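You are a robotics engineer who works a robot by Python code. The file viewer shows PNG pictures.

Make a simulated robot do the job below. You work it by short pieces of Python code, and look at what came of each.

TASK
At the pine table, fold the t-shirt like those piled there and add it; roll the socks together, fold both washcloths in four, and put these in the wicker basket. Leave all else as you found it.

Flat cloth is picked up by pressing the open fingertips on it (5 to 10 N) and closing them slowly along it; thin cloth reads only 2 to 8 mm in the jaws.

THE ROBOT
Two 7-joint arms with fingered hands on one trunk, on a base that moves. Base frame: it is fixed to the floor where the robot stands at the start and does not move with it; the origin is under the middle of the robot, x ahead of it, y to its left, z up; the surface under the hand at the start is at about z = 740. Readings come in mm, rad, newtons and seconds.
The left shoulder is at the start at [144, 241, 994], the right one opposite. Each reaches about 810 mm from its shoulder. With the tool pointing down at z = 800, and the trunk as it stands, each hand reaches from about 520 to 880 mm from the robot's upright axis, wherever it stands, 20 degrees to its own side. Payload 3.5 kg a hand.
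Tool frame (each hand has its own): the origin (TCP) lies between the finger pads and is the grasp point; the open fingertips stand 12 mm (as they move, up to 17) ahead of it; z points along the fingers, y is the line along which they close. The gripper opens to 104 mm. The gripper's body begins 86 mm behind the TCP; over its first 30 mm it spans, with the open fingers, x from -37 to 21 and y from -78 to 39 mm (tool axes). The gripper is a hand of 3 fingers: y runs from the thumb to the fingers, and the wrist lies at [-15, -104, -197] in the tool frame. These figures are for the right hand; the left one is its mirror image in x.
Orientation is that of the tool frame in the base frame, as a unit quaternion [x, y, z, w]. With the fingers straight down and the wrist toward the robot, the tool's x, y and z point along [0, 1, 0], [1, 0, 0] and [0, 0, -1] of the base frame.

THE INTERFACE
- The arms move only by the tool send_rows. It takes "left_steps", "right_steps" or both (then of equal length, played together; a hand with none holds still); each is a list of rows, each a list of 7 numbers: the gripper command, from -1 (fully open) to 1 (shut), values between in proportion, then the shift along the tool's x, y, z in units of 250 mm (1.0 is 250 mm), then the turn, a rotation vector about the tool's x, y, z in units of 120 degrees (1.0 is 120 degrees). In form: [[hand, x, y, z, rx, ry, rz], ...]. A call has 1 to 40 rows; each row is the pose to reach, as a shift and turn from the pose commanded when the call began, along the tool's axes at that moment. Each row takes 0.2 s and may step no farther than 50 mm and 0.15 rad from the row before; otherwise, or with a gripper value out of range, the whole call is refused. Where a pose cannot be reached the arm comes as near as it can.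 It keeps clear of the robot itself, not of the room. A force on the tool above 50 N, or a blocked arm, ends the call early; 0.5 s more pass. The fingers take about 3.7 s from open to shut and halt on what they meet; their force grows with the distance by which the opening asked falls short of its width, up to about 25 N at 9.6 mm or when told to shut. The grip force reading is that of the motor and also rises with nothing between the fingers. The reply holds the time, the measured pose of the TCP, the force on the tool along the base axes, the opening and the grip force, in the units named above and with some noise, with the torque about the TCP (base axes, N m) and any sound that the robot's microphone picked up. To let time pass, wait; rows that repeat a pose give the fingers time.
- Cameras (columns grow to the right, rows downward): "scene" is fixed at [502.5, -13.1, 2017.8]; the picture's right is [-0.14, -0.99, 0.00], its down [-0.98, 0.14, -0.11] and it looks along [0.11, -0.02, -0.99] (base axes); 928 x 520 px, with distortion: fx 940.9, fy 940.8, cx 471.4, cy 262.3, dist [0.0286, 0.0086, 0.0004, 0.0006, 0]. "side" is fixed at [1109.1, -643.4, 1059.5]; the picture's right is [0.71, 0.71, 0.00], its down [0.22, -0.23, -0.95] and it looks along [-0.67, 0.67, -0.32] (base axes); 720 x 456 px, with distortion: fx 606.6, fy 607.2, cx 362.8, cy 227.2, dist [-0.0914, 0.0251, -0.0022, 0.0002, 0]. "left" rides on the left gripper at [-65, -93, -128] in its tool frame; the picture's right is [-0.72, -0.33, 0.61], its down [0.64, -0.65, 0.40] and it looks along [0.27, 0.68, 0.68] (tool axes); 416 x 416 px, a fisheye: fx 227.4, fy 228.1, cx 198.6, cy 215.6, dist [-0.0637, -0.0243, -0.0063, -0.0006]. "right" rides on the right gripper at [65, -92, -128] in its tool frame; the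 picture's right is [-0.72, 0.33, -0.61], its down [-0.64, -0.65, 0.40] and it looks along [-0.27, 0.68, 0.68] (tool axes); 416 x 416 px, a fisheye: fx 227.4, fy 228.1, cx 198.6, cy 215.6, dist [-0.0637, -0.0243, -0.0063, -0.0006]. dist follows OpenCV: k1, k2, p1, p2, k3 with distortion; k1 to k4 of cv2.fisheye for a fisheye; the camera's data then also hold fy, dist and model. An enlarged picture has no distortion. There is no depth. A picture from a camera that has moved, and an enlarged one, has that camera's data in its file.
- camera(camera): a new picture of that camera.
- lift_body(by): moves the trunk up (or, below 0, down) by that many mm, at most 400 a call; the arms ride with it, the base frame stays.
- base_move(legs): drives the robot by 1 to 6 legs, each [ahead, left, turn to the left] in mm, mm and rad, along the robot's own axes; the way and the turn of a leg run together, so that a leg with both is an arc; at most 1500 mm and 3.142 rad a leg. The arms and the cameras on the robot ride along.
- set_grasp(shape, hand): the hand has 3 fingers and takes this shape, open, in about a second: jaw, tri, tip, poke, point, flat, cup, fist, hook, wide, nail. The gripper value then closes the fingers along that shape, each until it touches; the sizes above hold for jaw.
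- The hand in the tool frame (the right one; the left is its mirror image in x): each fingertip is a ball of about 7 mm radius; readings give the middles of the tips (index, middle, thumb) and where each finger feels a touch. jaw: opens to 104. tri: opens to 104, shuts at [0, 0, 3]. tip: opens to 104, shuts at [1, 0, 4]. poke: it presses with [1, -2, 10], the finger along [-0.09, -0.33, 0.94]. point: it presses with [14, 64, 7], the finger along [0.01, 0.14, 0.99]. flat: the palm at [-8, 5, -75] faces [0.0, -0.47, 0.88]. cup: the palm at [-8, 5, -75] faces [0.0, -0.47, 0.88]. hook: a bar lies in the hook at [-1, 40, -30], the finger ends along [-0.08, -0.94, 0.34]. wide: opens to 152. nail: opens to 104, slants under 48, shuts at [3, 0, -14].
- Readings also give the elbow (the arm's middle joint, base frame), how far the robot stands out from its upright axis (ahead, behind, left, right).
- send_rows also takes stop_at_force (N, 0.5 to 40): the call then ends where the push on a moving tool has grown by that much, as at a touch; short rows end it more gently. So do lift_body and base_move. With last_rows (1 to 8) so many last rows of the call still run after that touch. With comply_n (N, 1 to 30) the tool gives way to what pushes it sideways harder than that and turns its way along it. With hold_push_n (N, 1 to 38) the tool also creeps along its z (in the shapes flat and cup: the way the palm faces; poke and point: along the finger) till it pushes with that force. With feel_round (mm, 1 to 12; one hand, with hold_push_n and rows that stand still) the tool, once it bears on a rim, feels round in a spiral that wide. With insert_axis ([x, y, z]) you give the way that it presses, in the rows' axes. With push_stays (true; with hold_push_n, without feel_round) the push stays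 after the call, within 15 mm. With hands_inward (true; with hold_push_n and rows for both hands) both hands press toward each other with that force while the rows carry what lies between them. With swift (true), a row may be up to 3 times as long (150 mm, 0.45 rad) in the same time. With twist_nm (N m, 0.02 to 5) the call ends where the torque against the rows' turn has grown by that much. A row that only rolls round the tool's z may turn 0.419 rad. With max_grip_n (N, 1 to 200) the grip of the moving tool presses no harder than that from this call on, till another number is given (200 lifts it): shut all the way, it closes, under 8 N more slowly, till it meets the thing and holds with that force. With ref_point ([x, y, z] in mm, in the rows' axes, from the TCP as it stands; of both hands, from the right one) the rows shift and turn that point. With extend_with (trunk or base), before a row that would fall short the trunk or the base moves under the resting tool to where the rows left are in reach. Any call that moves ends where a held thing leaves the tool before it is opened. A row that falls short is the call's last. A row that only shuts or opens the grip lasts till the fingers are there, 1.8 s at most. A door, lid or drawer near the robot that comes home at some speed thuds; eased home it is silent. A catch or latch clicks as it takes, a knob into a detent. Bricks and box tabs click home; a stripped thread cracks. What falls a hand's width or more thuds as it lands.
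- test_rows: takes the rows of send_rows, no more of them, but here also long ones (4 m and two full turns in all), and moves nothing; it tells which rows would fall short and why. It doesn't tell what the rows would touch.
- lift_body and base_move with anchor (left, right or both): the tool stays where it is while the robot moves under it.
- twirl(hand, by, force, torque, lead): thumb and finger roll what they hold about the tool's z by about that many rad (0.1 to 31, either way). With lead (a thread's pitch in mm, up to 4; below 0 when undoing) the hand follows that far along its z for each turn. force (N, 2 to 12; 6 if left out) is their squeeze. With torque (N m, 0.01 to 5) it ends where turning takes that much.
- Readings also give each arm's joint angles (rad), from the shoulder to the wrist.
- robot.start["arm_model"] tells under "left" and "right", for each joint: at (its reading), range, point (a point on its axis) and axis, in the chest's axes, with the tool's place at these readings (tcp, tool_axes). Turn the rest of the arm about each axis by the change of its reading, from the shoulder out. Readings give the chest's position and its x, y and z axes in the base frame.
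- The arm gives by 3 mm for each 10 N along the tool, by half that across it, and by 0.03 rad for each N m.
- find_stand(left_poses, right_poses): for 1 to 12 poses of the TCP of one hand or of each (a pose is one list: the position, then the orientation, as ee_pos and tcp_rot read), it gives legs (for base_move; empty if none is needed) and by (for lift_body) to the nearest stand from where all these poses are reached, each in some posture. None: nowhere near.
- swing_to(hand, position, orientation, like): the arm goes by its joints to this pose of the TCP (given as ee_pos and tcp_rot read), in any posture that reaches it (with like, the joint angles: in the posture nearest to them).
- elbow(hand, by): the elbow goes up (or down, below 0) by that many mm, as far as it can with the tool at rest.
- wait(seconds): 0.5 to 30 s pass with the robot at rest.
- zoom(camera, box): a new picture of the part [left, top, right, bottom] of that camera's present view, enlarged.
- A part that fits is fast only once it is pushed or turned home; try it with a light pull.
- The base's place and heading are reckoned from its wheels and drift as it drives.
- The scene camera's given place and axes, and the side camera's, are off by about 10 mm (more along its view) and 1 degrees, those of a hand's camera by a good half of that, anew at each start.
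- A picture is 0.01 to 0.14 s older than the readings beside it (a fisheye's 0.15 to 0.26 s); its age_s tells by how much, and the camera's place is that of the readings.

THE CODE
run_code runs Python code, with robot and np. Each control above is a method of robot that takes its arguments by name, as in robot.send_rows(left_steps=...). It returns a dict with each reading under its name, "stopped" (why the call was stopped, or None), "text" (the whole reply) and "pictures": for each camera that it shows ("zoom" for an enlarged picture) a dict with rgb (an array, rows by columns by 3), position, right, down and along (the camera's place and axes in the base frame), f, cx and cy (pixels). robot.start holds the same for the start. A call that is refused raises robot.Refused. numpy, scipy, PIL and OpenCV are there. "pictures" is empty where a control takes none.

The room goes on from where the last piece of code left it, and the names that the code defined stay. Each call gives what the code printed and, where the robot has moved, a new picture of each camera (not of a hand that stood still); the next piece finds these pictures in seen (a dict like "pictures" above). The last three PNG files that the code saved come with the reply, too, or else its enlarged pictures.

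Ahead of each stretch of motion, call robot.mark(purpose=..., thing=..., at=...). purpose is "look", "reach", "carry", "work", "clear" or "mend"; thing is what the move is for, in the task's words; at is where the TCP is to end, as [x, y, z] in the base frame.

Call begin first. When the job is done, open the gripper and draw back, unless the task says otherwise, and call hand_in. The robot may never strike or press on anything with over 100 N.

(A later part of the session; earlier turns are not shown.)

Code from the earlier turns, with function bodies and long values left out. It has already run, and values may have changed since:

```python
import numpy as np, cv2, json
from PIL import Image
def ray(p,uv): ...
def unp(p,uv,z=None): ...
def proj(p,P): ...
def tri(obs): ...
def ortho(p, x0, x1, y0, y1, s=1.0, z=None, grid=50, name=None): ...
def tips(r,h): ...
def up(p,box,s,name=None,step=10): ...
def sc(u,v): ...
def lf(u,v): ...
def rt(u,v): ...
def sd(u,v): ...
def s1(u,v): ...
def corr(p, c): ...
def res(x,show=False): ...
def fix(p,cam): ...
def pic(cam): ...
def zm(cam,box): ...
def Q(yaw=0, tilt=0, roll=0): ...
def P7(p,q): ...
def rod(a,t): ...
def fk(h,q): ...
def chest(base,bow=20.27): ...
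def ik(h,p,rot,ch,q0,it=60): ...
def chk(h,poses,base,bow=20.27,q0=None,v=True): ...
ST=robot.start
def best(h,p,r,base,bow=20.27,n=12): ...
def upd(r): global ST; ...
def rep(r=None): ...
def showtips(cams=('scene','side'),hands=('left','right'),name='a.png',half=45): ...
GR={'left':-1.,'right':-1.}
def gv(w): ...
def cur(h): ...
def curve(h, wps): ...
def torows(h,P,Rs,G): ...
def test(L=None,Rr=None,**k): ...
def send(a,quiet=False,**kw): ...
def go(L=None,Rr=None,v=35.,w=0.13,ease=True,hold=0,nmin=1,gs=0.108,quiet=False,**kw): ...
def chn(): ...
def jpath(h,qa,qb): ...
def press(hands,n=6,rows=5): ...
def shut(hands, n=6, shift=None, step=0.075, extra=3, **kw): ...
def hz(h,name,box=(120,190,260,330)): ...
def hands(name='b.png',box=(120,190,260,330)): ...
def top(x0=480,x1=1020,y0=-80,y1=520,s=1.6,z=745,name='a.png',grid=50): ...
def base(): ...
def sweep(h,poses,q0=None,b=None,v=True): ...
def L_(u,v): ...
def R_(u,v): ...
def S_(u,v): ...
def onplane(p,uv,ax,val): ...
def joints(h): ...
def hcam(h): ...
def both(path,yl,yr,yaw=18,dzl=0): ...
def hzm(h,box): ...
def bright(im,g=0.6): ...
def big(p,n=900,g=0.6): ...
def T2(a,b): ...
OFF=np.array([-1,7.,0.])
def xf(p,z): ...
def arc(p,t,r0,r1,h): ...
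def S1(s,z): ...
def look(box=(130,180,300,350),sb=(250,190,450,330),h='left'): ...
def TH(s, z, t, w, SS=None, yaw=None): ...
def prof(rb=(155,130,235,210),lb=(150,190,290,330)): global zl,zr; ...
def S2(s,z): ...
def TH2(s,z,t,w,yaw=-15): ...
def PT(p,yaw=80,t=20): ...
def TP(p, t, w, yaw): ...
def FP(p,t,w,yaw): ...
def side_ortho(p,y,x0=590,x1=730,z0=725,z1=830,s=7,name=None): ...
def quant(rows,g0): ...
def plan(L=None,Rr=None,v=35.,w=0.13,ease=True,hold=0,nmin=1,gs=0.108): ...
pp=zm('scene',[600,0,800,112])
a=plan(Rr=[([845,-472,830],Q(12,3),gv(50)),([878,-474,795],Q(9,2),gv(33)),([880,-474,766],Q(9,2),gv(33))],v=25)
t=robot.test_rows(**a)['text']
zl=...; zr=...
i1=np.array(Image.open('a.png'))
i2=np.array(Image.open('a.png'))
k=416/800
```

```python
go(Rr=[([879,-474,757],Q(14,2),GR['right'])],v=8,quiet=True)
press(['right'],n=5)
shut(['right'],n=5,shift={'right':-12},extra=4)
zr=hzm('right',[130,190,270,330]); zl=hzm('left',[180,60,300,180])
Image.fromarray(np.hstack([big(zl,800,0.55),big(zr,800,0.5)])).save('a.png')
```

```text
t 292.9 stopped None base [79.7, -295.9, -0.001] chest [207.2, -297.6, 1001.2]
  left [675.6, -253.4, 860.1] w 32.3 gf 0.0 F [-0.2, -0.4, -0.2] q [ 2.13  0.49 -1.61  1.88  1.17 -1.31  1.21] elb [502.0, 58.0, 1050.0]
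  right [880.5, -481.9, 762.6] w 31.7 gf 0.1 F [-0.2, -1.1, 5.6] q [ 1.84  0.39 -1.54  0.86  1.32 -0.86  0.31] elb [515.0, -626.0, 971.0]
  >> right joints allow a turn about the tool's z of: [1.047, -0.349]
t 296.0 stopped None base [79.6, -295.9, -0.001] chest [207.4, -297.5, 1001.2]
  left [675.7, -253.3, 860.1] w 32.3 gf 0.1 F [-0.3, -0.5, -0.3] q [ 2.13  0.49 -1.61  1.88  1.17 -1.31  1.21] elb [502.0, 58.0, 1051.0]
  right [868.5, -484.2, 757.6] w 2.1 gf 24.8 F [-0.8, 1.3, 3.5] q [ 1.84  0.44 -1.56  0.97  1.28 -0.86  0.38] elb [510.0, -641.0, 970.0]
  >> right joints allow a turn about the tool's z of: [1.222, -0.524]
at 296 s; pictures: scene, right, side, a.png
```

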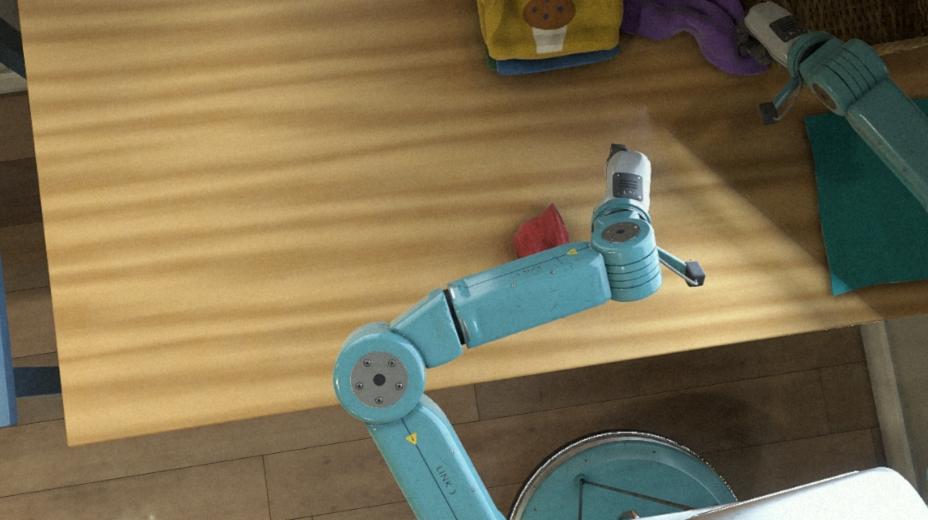

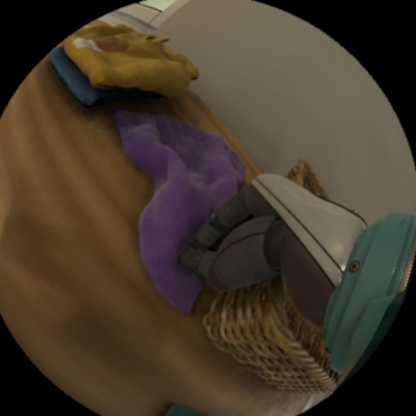

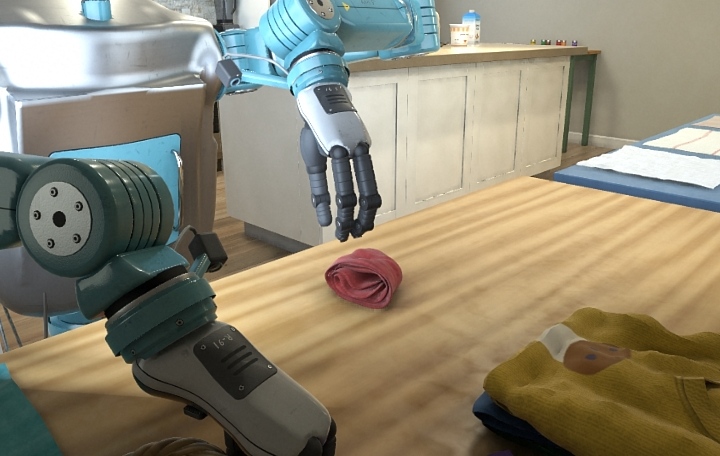

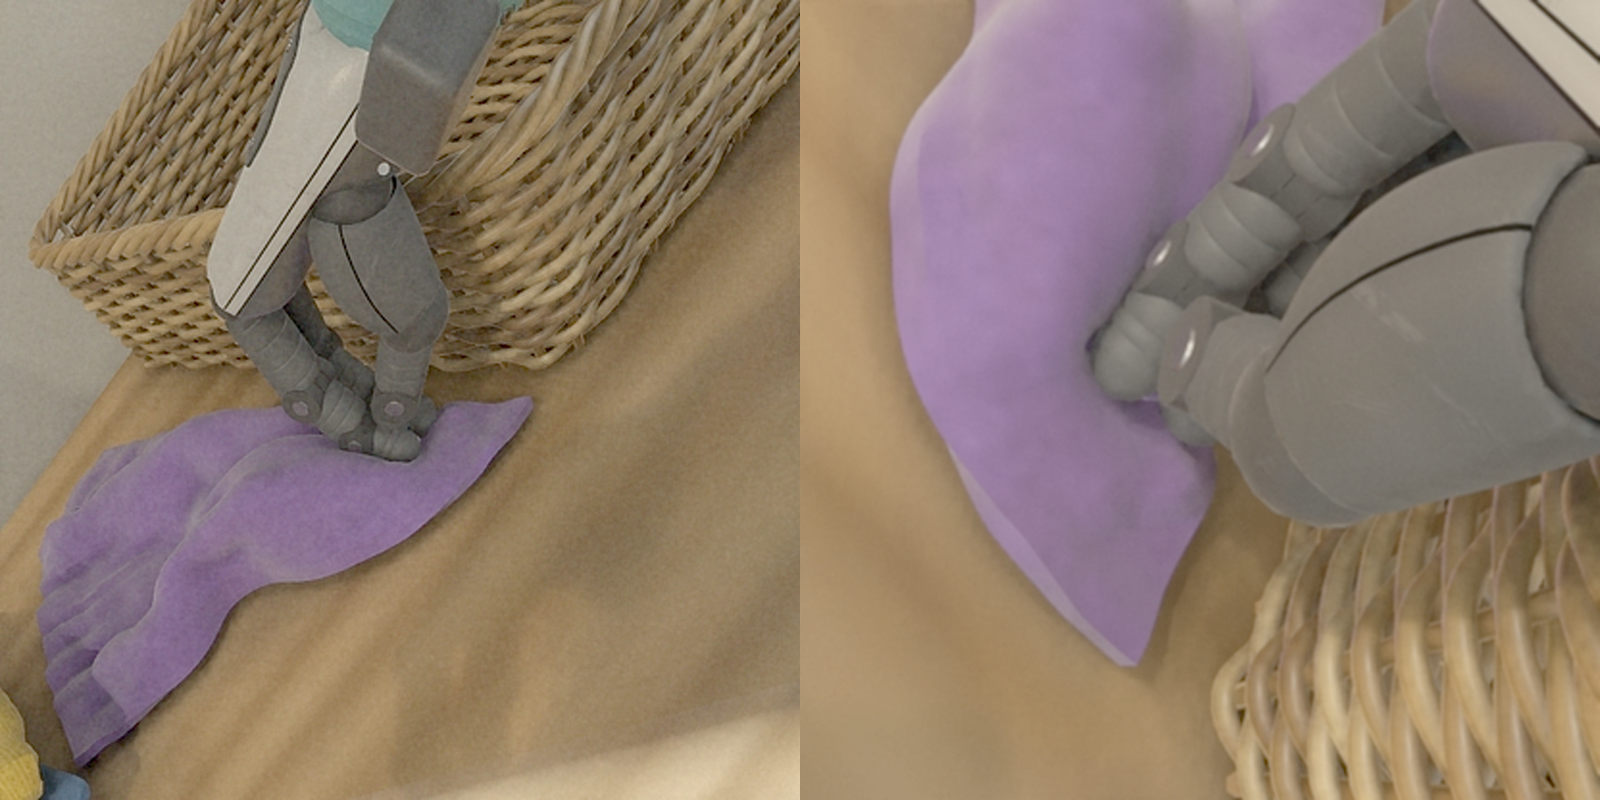

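```python
robot.mark(purpose='carry',thing='purple washcloth',at=[650,-462,757])
p0=cur('right'); print(p0)
a=plan(Rr=[([760,-468,p0[0][2]],Q(17,2),1),([650,-462,p0[0][2]],Q(20,2),1)],v=22)
t=robot.test_rows(**a)['text']; print(t[:100])
if 'every row' in t:
    send(a,hold_push_n=4)
    top(520,1000,-620,-180,2,745,'a.png')
    zr=hzm('right',[60,90,320,350]); zl=hzm('left',[170,60,390,280])
    Image.fromarray(np.hstack([big(zl,800,0.55),big(zr,800,0.5)])).save('b.png')
```

```text
(array([ 867.5, -477.2,  757.6]), Rotation.from_matrix(array([[-0.241,  0.97 ,  0.033],
                            [ 0.97 ,  0.241,  0.007],
                            [-0.001,  0.034, -0.999]])))
every row is in reach
right fingertips at the last pose, as now bent (base frame): [[650.0, -464.0, 
t 298.8 stopped None base [79.7, -295.9, -0.001] chest [207.5, -297.5, 1001.2]
  left [675.9, -253.3, 859.9] w 32.3 gf 0.0 F [0.0, -0.5, -0.4] q [ 2.13  0.49 -1.61  1.88  1.17 -1.31  1.21] elb [502.0, 58.0, 1050.0]
  right [652.2, -468.7, 756.6] w 1.1 gf 24.6 F [1.7, 0.2, 5.6] q [ 1.76  0.95 -1.55  2.14  0.87 -1.11  0.99] elb [421.0, -768.0, 964.0]
  >> right joints allow a turn about the tool's z of: [2.094, -3.665]
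at 299 s; pictures: scene, right, side, a.png, b.png
```

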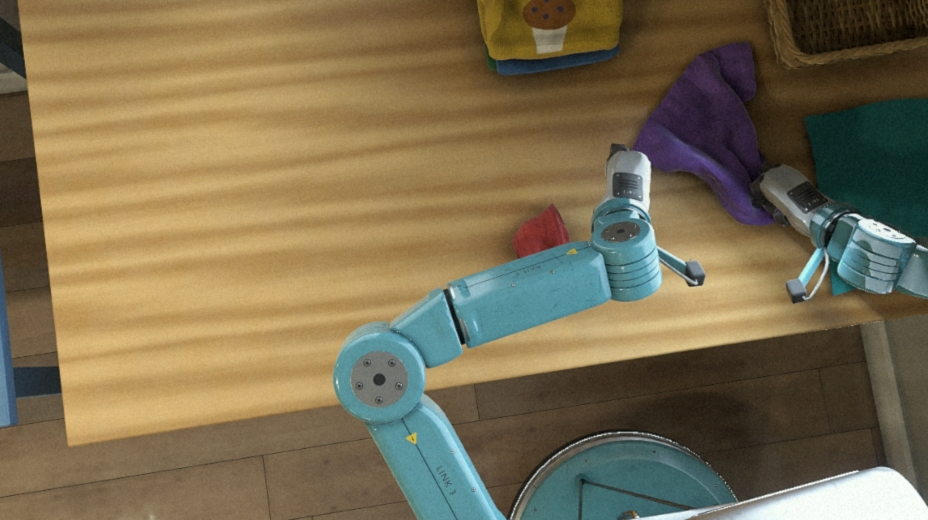

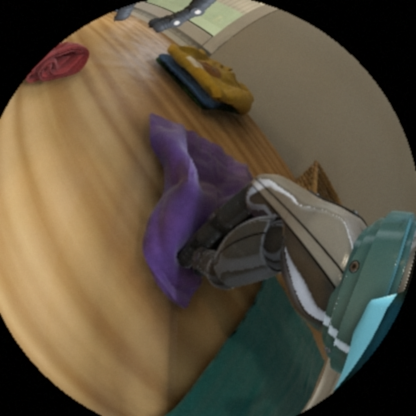

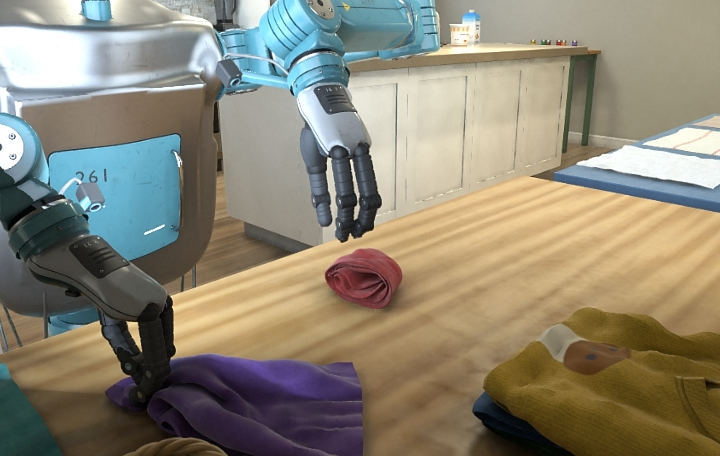

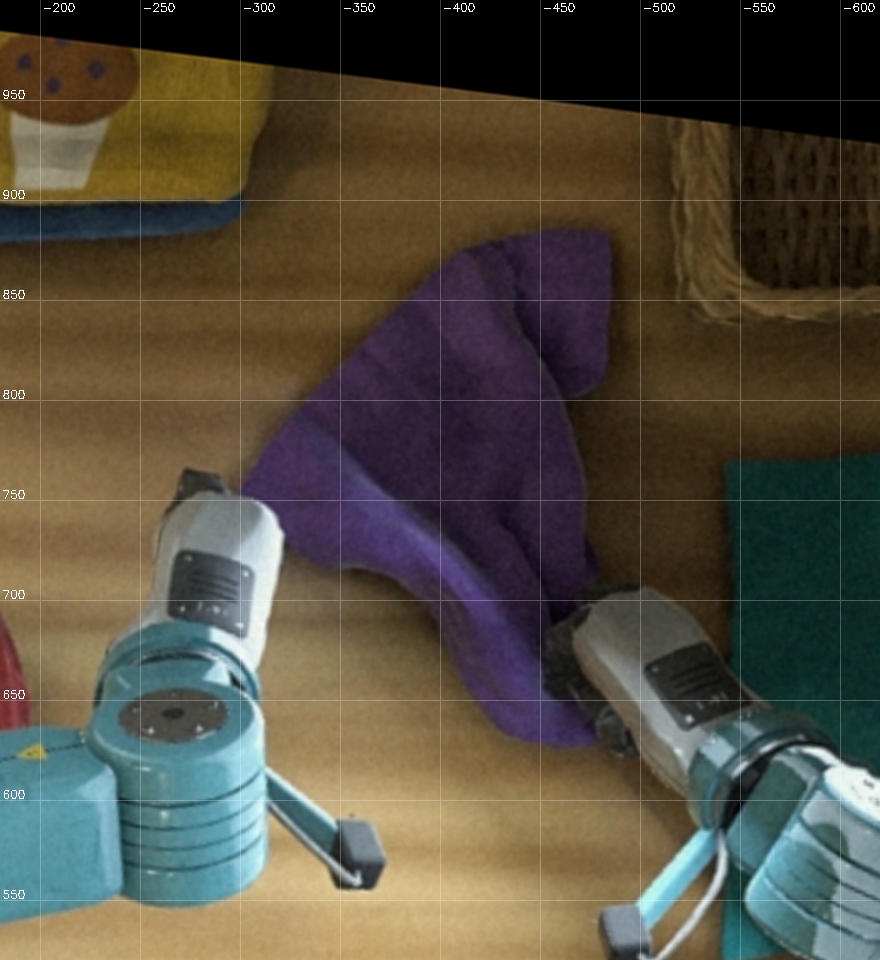

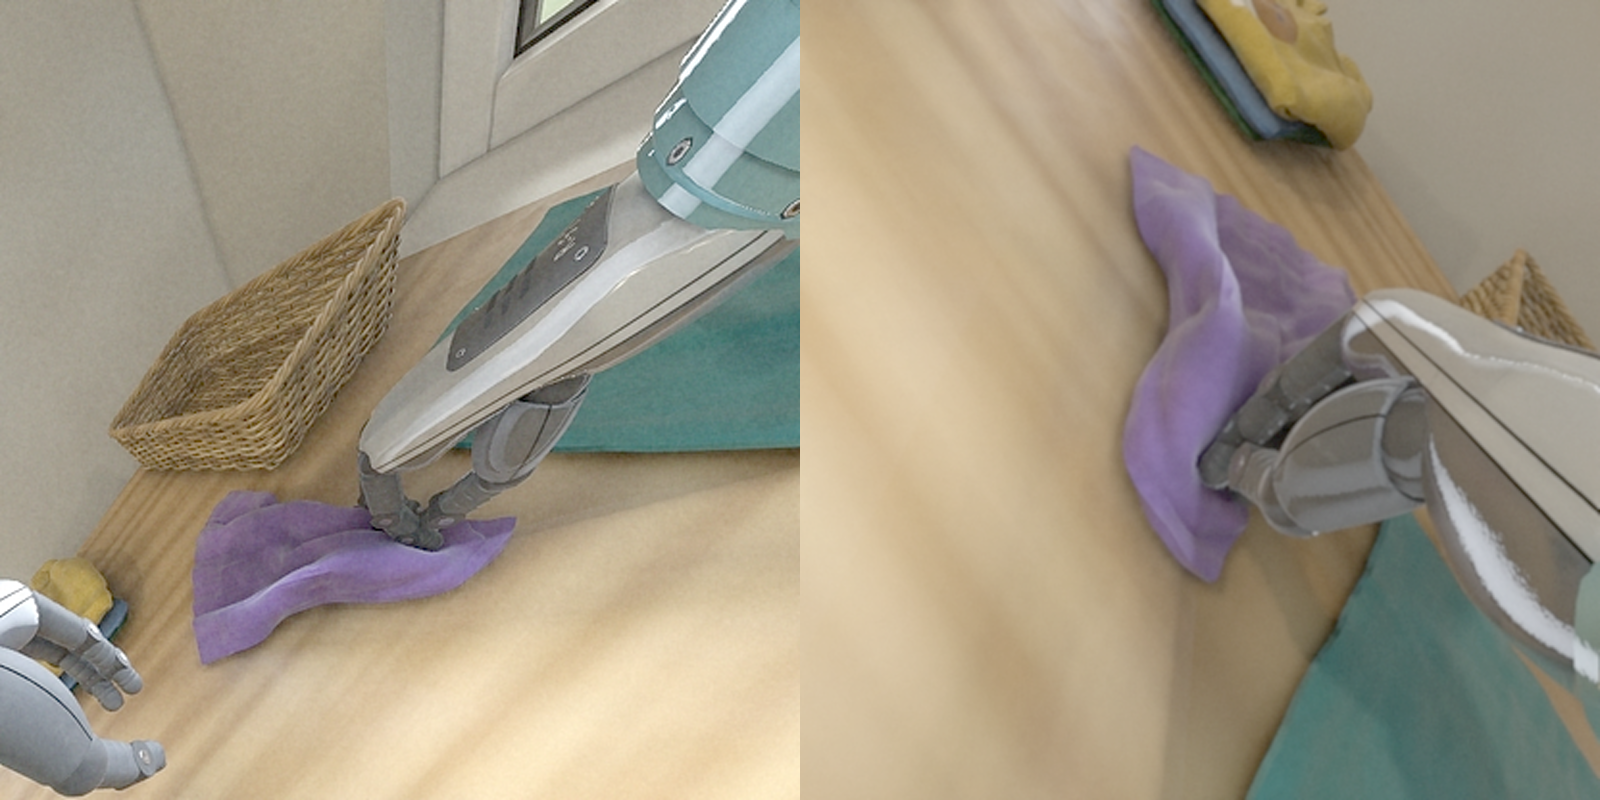

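```python
zs=zm('side',[90,300,210,376+60]); zs2=zm('side',[230,330,390,456])
Image.fromarray(np.vstack([np.hstack([bright(zs['rgb'],0.55),bright(zs2['rgb'],0.55)])])).save('a.png')
zr=hzm('right',[120,200,250,330]); zl=hzm('left',[205,160,325,280])
Image.fromarray(np.hstack([big(zl,900,0.55),big(zr,900,0.5)])).save('b.png')
pp=zm('scene',[610,30,830,240]); ortho(pp,600,900,-520,-270,4,745,20,'c.png'); Image.fromarray(bright(np.array(Image.open('c.png')),0.6)).save('c.png')
print(tips(ST,'right')+OFF)
```

```text
[[ 652.239 -457.302  755.176]
 [ 660.233 -470.902  754.955]
 [ 661.714 -460.845  761.597]]
at 299 s; pictures: a.png, b.png, c.png
```

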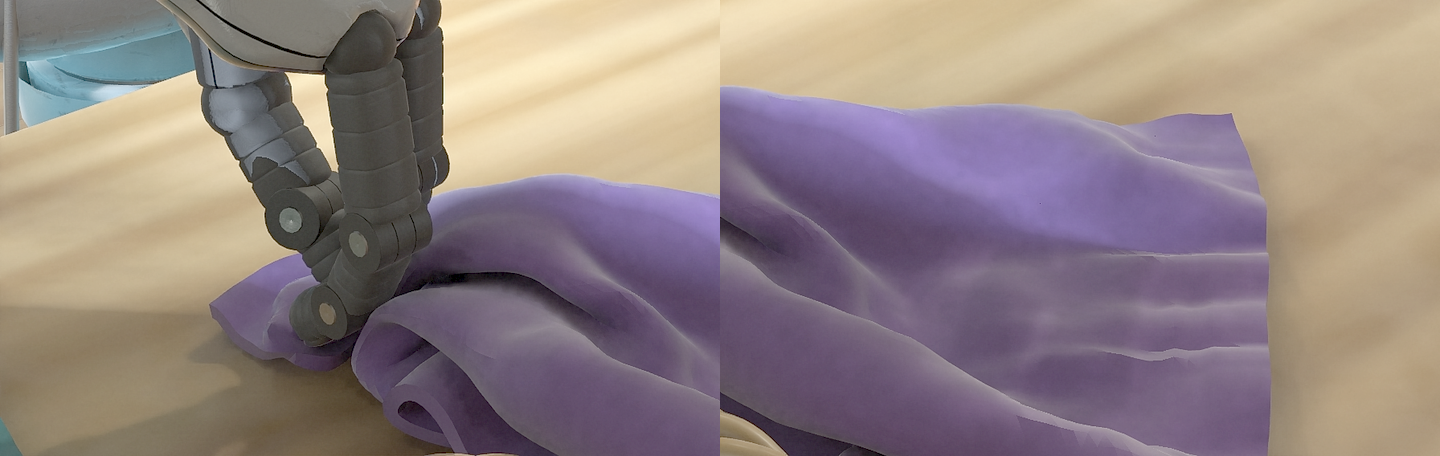

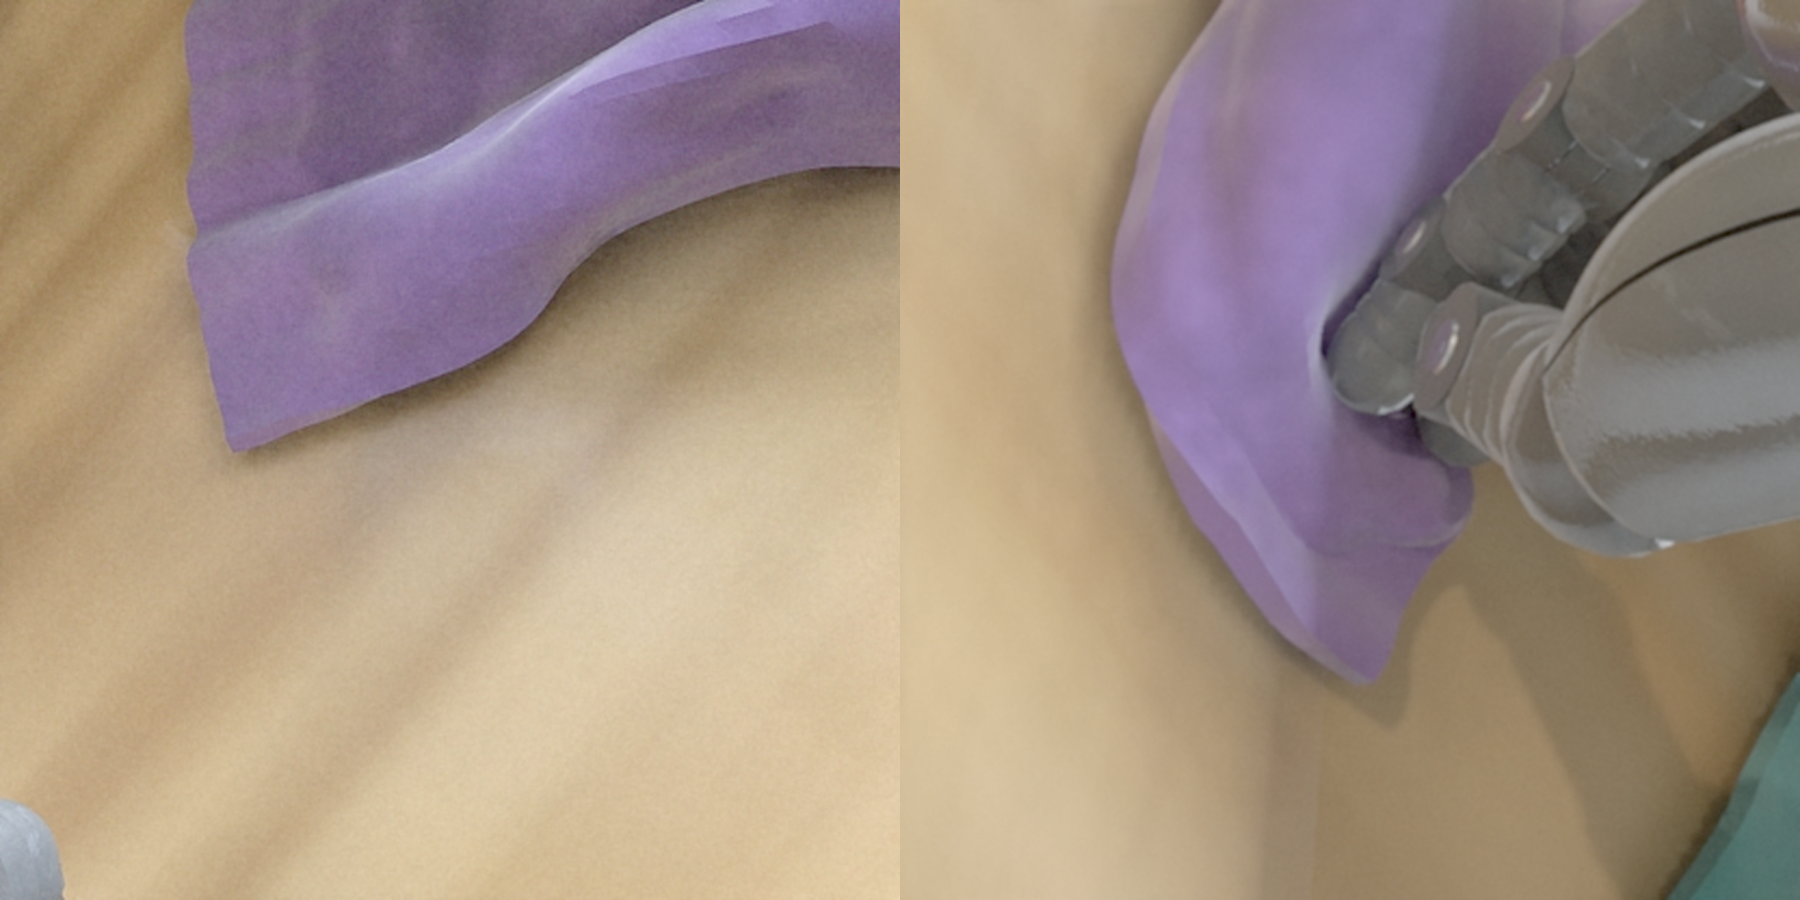

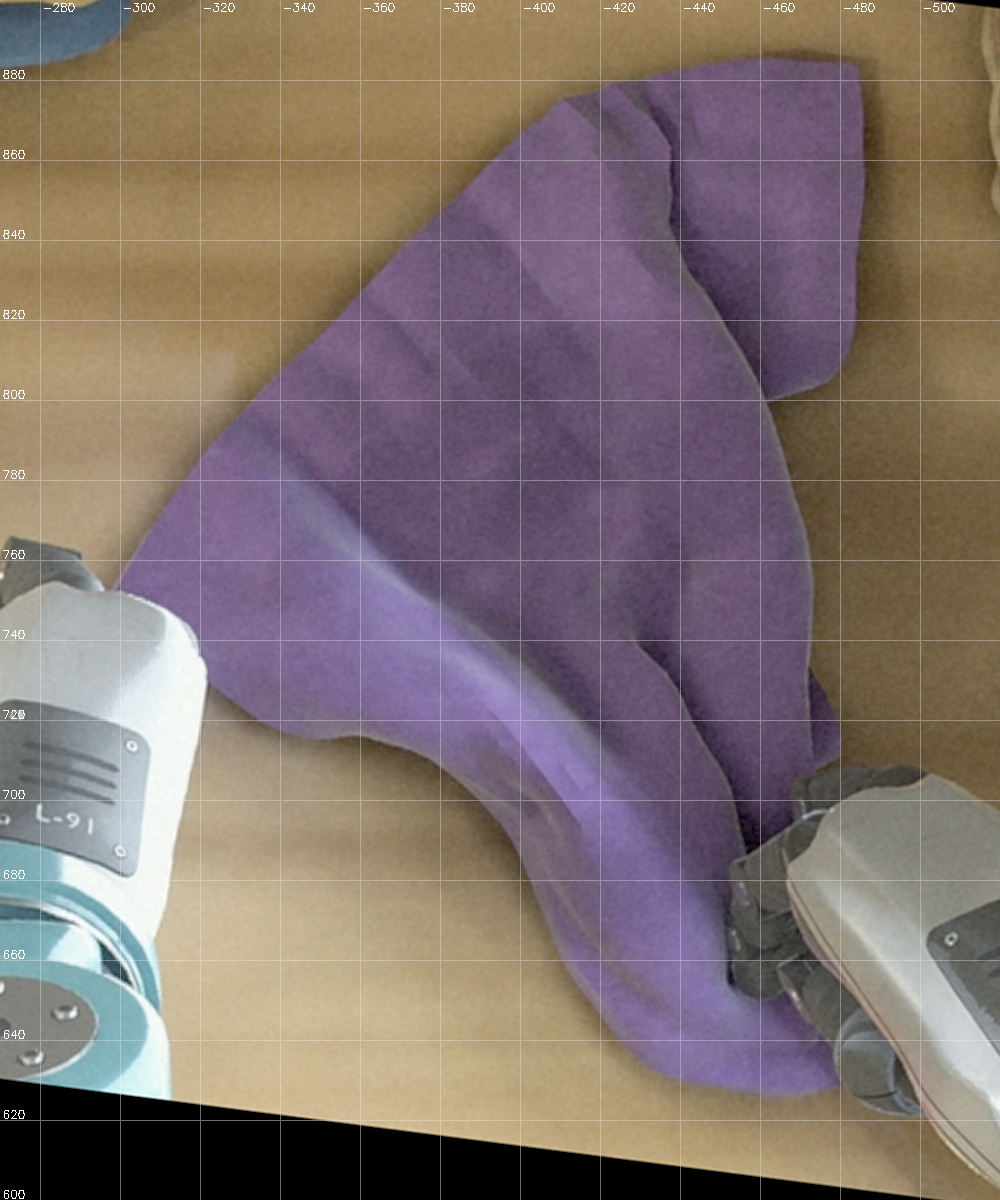

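```python
k=416/900
A,e=tri([(zl,np.array([233,452])*k),(zs2,np.array([513,113]))]); print(A,e)
print('B',tri([(zr,np.array([470,683])*k),(zs,np.array([210,305]))]))
d=np.array([np.cos(np.radians(-80)),np.sin(np.radians(-80)),0]); c=A+d*(11+20); c[2]=761; print(c)
robot.mark(purpose='reach',thing='purple washcloth',at=[float(c[0]),float(c[1]),753])
a=plan(L=[([730,-305,815],Q(-60,0),gv(28)),(c+[0,0,18],Q(-79,0),gv(28)),(c,Q(-80,0),gv(28))],v=28,w=0.14)
t=robot.test_rows(**a)['text']; print(t[:100])
if 'every row' in t:
    send(a)
    print(tips(ST,'left')+OFF)
    zl=hzm('left',[130,180,280,330]); zs=zm('side',[260,320,420,456])
    Image.fromarray(np.hstack([big(zl,700,0.55),cv2.resize(bright(zs['rgb'],0.55),(1105,700))])).save('a.png')
```

```text
[ 745.492 -294.53   746.161] [1.1, 1.1]
B (array([ 626.828, -487.567,  747.035]), [0.4, 0.4])
[ 750.875 -325.059  761.   ]
every row is in reach
left fingertips at the last pose, as now bent (base frame): [[749.0, -356.0, 7
t 301.4 stopped None base [79.7, -295.9, -0.001] chest [207.6, -297.5, 1001.1]
  left [751.5, -332.5, 760.7] w 28.1 gf 0.1 F [-0.1, -0.2, 1.2] q [ 1.78  0.1  -1.41  0.87  1.78 -1.09 -0.74] elb [528.0, -57.0, 957.0]
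  right [652.0, -468.6, 756.6] w 1.1 gf 24.9 F [1.7, -0.3, 4.9] q [ 1.77  0.95 -1.55  2.14  0.87 -1.11  0.99] elb [422.0, -768.0, 964.0]
  >> left joints allow a turn about the tool's z of: [0.175, -2.269]
[[ 748.429 -347.272  756.83 ]
 [ 765.48  -343.764  757.069]
 [ 745.932 -303.649  757.999]]
at 301 s; pictures: scene, left, side, a.png
```

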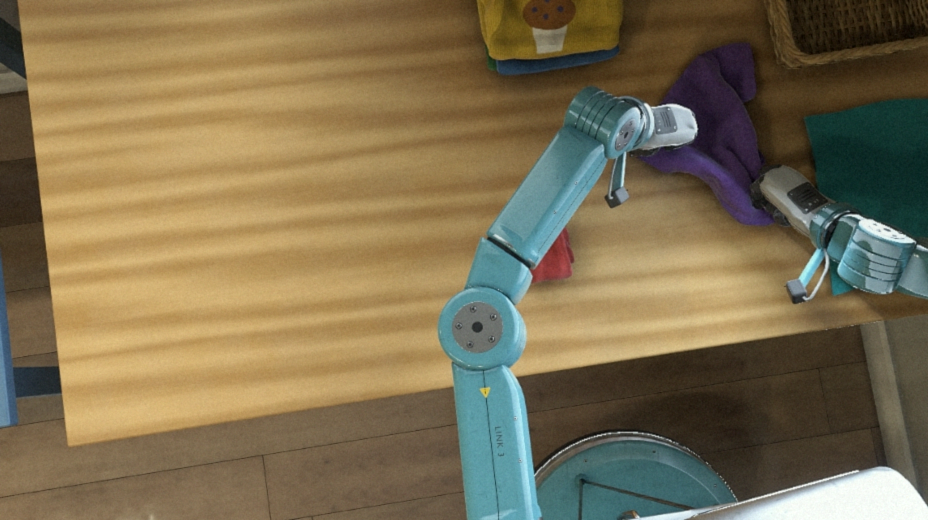

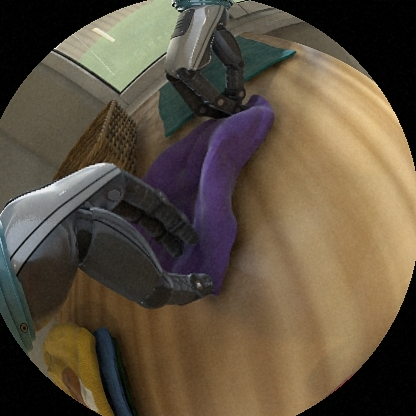

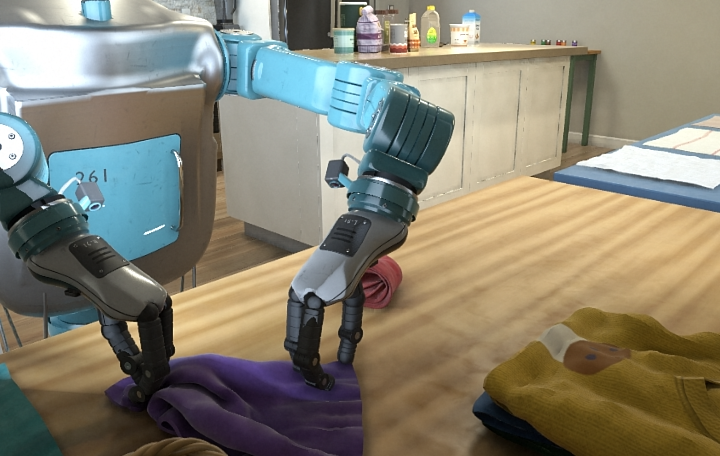

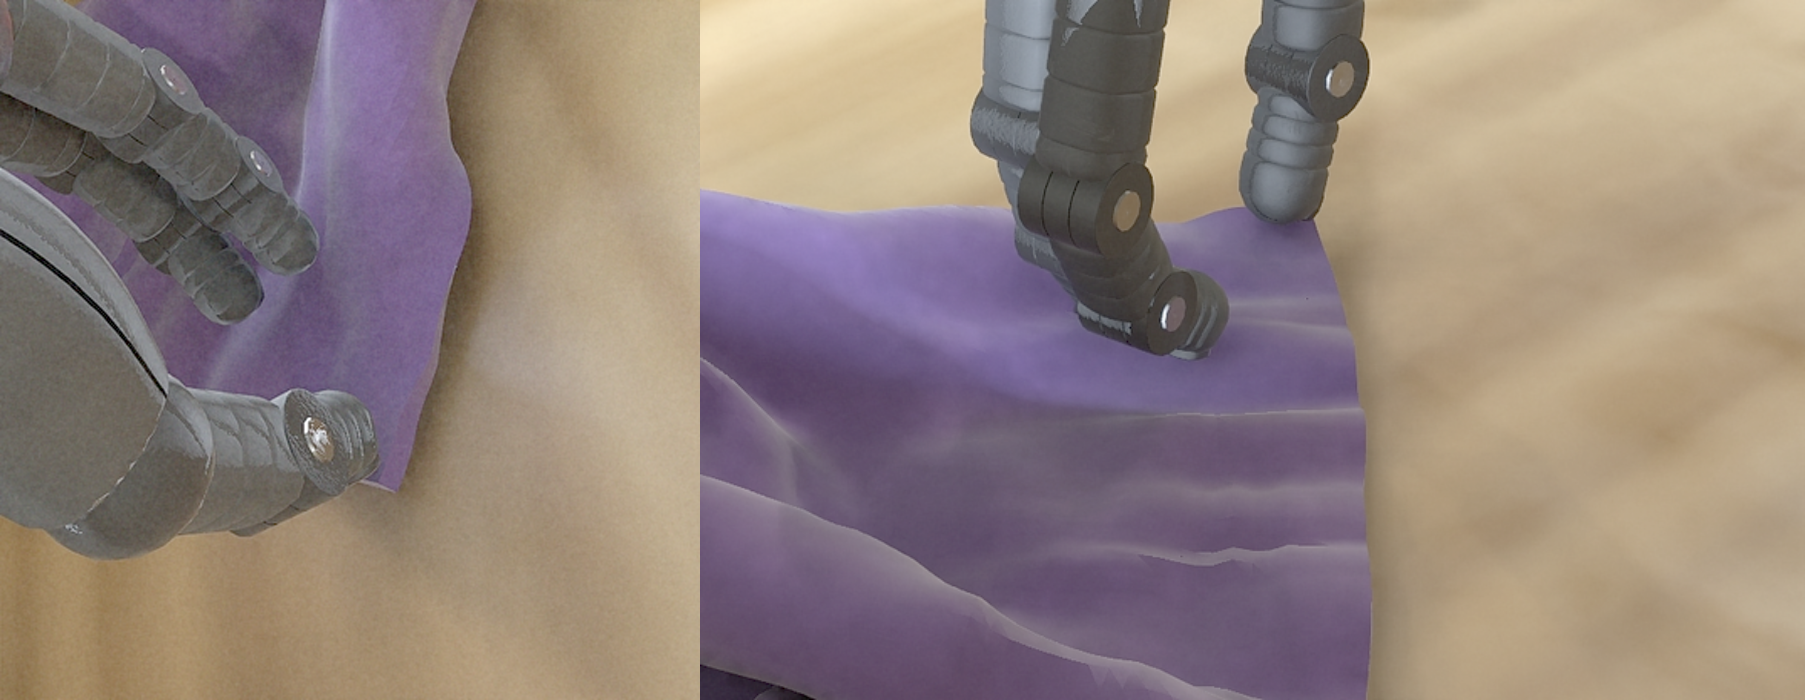

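```python
go(L=[([751,-329,756],Q(-80,2.5),GR['left'])],v=8,quiet=True)
press(['left'],n=6)
print(ST['text'][:700])
shut(['left'],n=6,shift={'left':0},extra=4)
print(tips(ST,'left')+OFF)
zl=hzm('left',[130,180,280,330]); zs=zm('side',[260,320,420,456])
Image.fromarray(np.hstack([big(zl,700,0.55),cv2.resize(bright(zs['rgb'],0.55),(1105,700))])).save('a.png')
```

```text
t 303.6 stopped None base [79.7, -295.9, -0.001] chest [207.2, -297.4, 1001.2]
  left [752.4, -336.4, 754.2] w 28.6 gf 0.1 F [-0.5, 1.1, 5.9] q [ 1.75  0.12 -1.39  0.9   1.78 -1.04 -0.75] elb [526.0, -50.0, 948.0]
  right [651.8, -468.6, 756.6] w 1.1 gf 25.2 F [1.8, 0.1, 4.9] q [ 1.77  0.95 -1.55  2.14  0.87 -1.11  0.99] elb [422.0, -768.0, 964.0]
  >> left joints allow a turn about the tool's z of: [0.175, -2.269]
time: 303.6
left_ee_pos: [752.4, -336.4, 754.2]
left_tcp_rot: [0.996, 0.087, 0.006, 0.022]
left_wrist_force: [-0.5, 1.1, 5.9]
left_mean force: [-0.43, 0.67, 4.29]
left_moment: [0.17, -0.01, 0.04]
left_grip_width: 28.6
left_gripper_force: 0.1
left_shape: jaw
left_fingertips: [[-5.8, 21.1, 3.8], [11.6, 20.6, 3.5], [-0.7, -22.3, 2.8]]
left_joint angles: [1.752, 0.12, -1.389, 0.901, 1.782, -1.044, -0.752]
left_elbow: [526.0, -50.0, 948.0]
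right_ee_pos: [651.8, -468.6, 756.6]
right_tcp_rot: [0.576, 0.817, 0.016, 0.014]
right_wrist_force: [1.8, 0.1, 4.9]
right_mean force: [1.87, -0.04, 4.75]
right_moment: [0.0, -0.06, -0.06]
right_grip_width: 1.1
right_gripper_force: 25.2
right_shape: jaw
right_fi
t 307.4 stopped stopped in row 11 (left hand): the held thing left the tool; the commanded pose is now the measured one base [79.6, -295.9, -0.001] chest [207.1, -297.5, 1001.1]
  left [752.1, -337.1, 753.2] w 0.0 gf 0.0 F [-1.7, -0.4, 5.8] q [ 1.75  0.12 -1.38  0.9   1.78 -1.04 -0.75] elb [526.0, -50.0, 946.0]
  right [651.4, -468.5, 758.1] w 0.8 gf 24.8 F [0.8, 0.0, 1.6] q [ 1.77  0.95 -1.54  2.15  0.87 -1.11  0.99] elb [421.0, -768.0, 964.0]
  >> left joints allow a turn about the tool's z of: [0.175, -2.269] | stopped in row 11 (left hand): the held thing left the tool; the commanded pose is now the measured one
[[ 745.516 -332.811  748.832]
 [ 763.813 -332.97   749.134]
 [ 753.818 -332.834  752.07 ]]
at 308 s; pictures: scene, left, side, a.png
```

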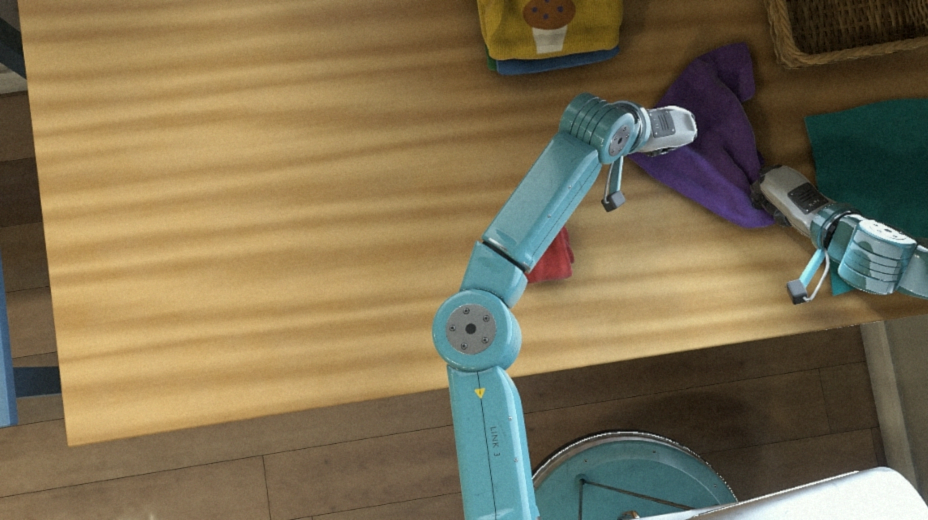

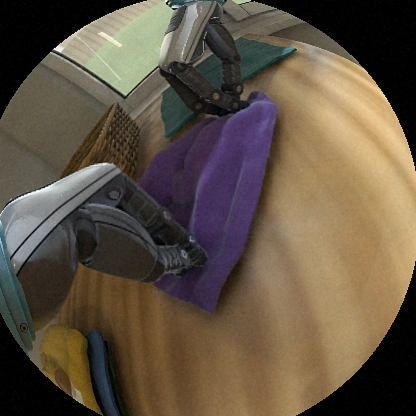

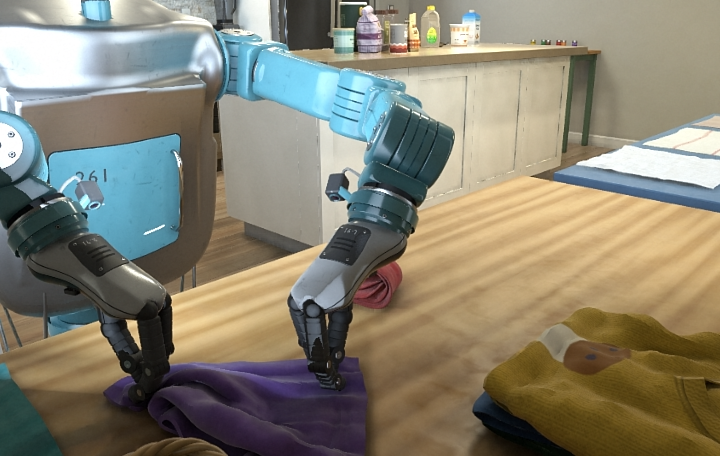

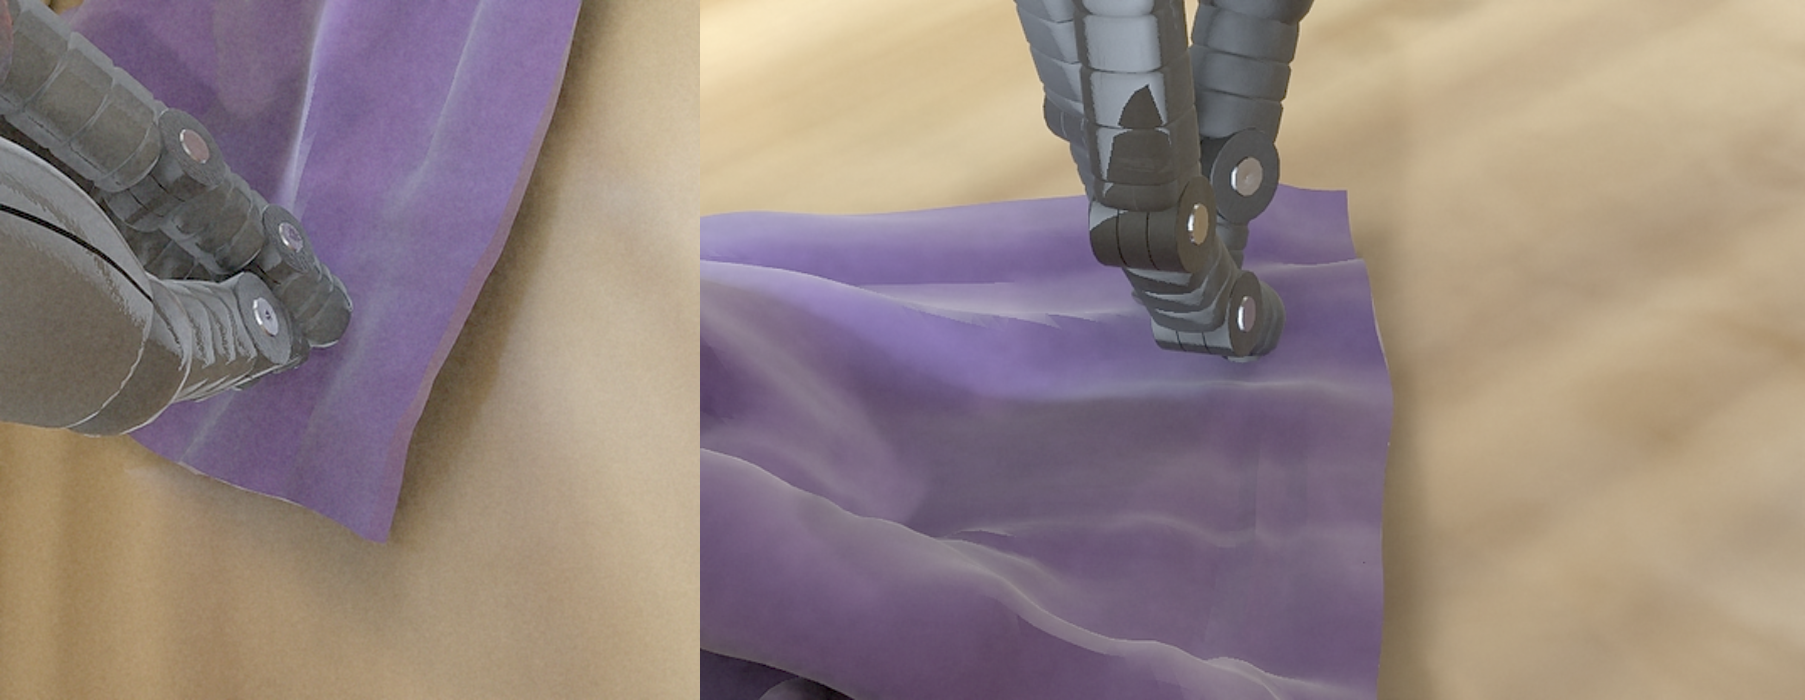

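```python
k=416/700; k2=720/1105
print('A',tri([(zl,np.array([388,541])*k),(zs,np.array([1347-700,191])*k2)]))
pp=zm('scene',[610,30,830,240]); ortho(pp,600,900,-520,-270,3.4,745,20,'c.png'); Image.fromarray(bright(np.array(Image.open('c.png')),0.6)).save('c.png')
zr=hzm('right',[110,80,230,200]); Image.fromarray(big(zr,900,0.55)).save('b.png')
print(ST['text'][:600]); print(GR)
```

```text
A (array([ 742.598, -287.267,  746.275]), [3.5, 3.5])
time: 307.4
left_ee_pos: [752.1, -337.1, 753.2]
left_tcp_rot: [0.996, 0.086, 0.006, 0.024]
left_wrist_force: [-1.7, -0.4, 5.8]
left_mean force: [-0.03, -0.97, 5.03]
left_moment: [0.03, -0.03, 0.0]
left_grip_width: 0.0
left_gripper_force: 0.0
left_shape: jaw
left_fingertips: [[-6.0, 1.5, 4.4], [12.0, 4.8, 4.4], [2.2, 3.1, 1.3]]
left_joint angles: [1.747, 0.12, -1.384, 0.902, 1.78, -1.04, -0.754]
left_elbow: [526.0, -50.0, 946.0]
right_ee_pos: [651.4, -468.5, 758.1]
right_tcp_rot: [0.576, 0.817, 0.016, 0.015]
right_wrist_force: [0.8, 0.0, 1.6]
right_mean force: [1.85, 0.11, 4.74]
right_moment: [
{'left': 1.0, 'right': 1.0}
at 308 s; pictures: c.png, b.png
```

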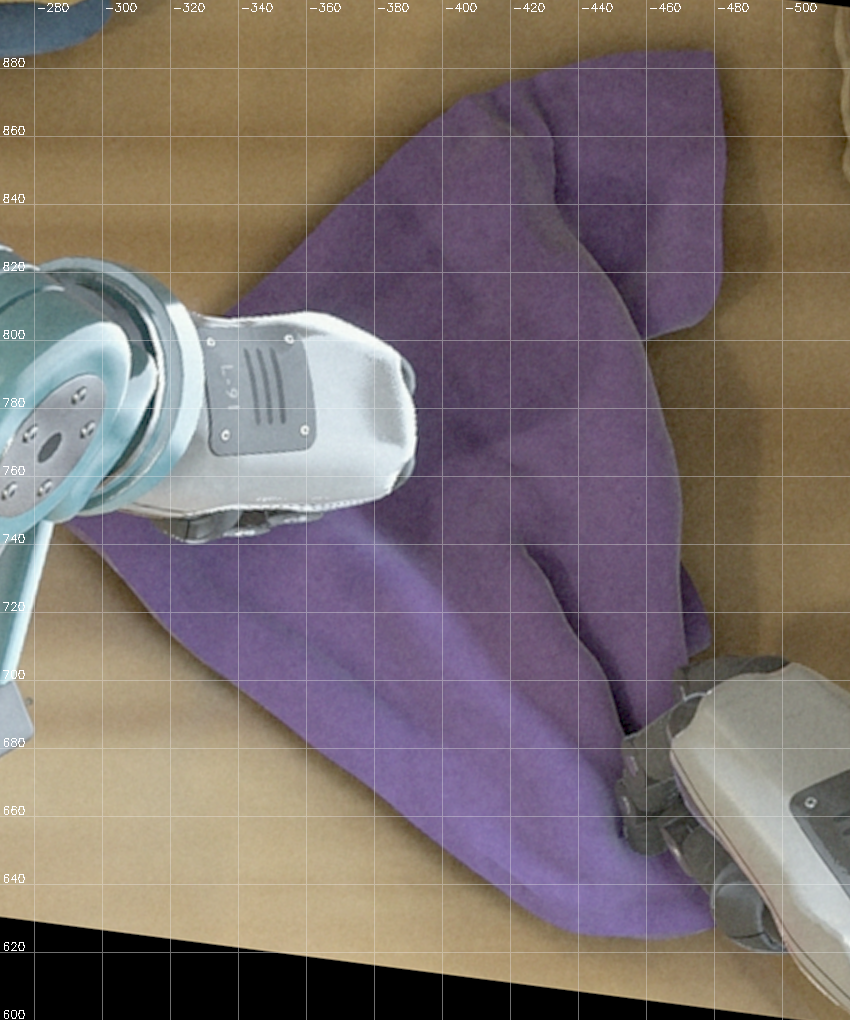

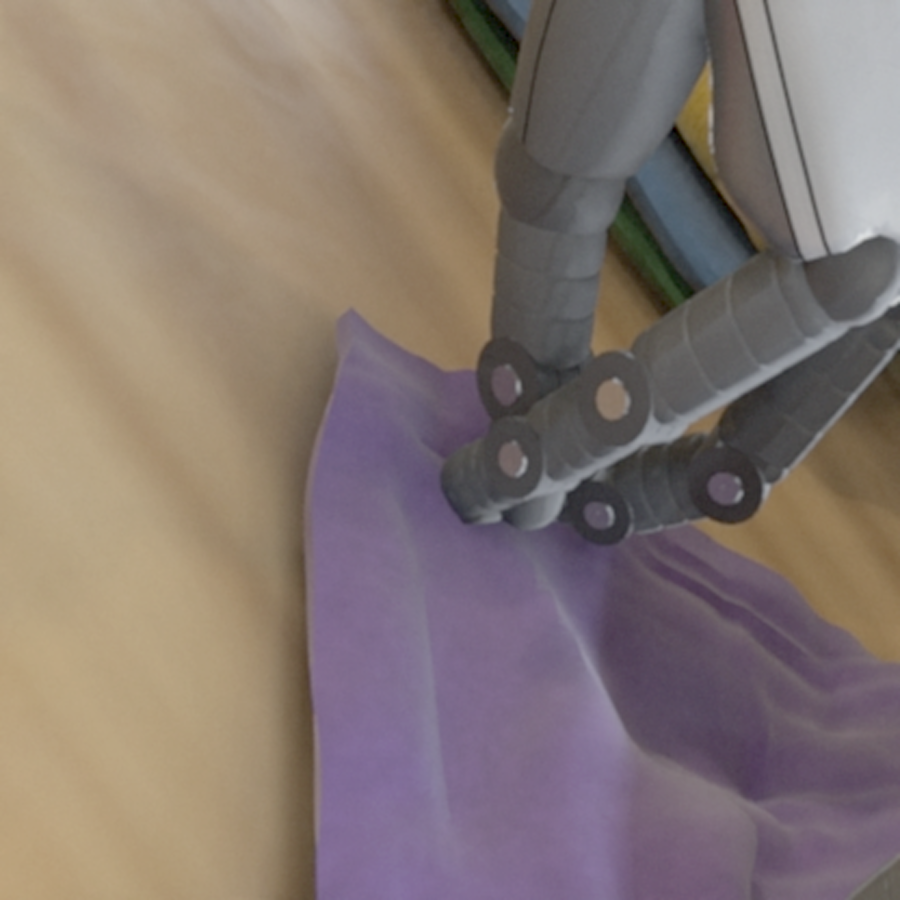

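```python
print(tri([(zl,np.array([388,541])*k),(zr,np.array([352,310])*416/900)]), tri([(zs,np.array([1347-700,191])*k2),(zr,np.array([352,310])*416/900)]))
for p,uv in((zl,np.array([388,541])*k),(zs,np.array([1347-700,191])*k2),(zr,np.array([352,310])*416/900)):
    print([np.round(unp(p,uv,z)[0],1) for z in(744,748,752)])
```

```text
(array([ 741.391, -290.66 ,  748.918]), [2.8, 2.8]) (array([ 747.777, -288.243,  748.415]), [1.1, 1.1])
[array([ 741.5, -290.6,  744. ]), array([ 739. , -289.2,  748. ]), array([ 736.4, -287.7,  752. ])]
[array([ 741.6, -281.4,  744. ]), array([ 746.4, -286.1,  748. ]), array([ 751.2, -290.8,  752. ])]
[array([ 753. , -285.5,  744. ]), array([ 747.2, -289.4,  748. ]), array([ 741.3, -293.3,  752. ])]
at 308 s; pictures: none, as the robot has not moved
```

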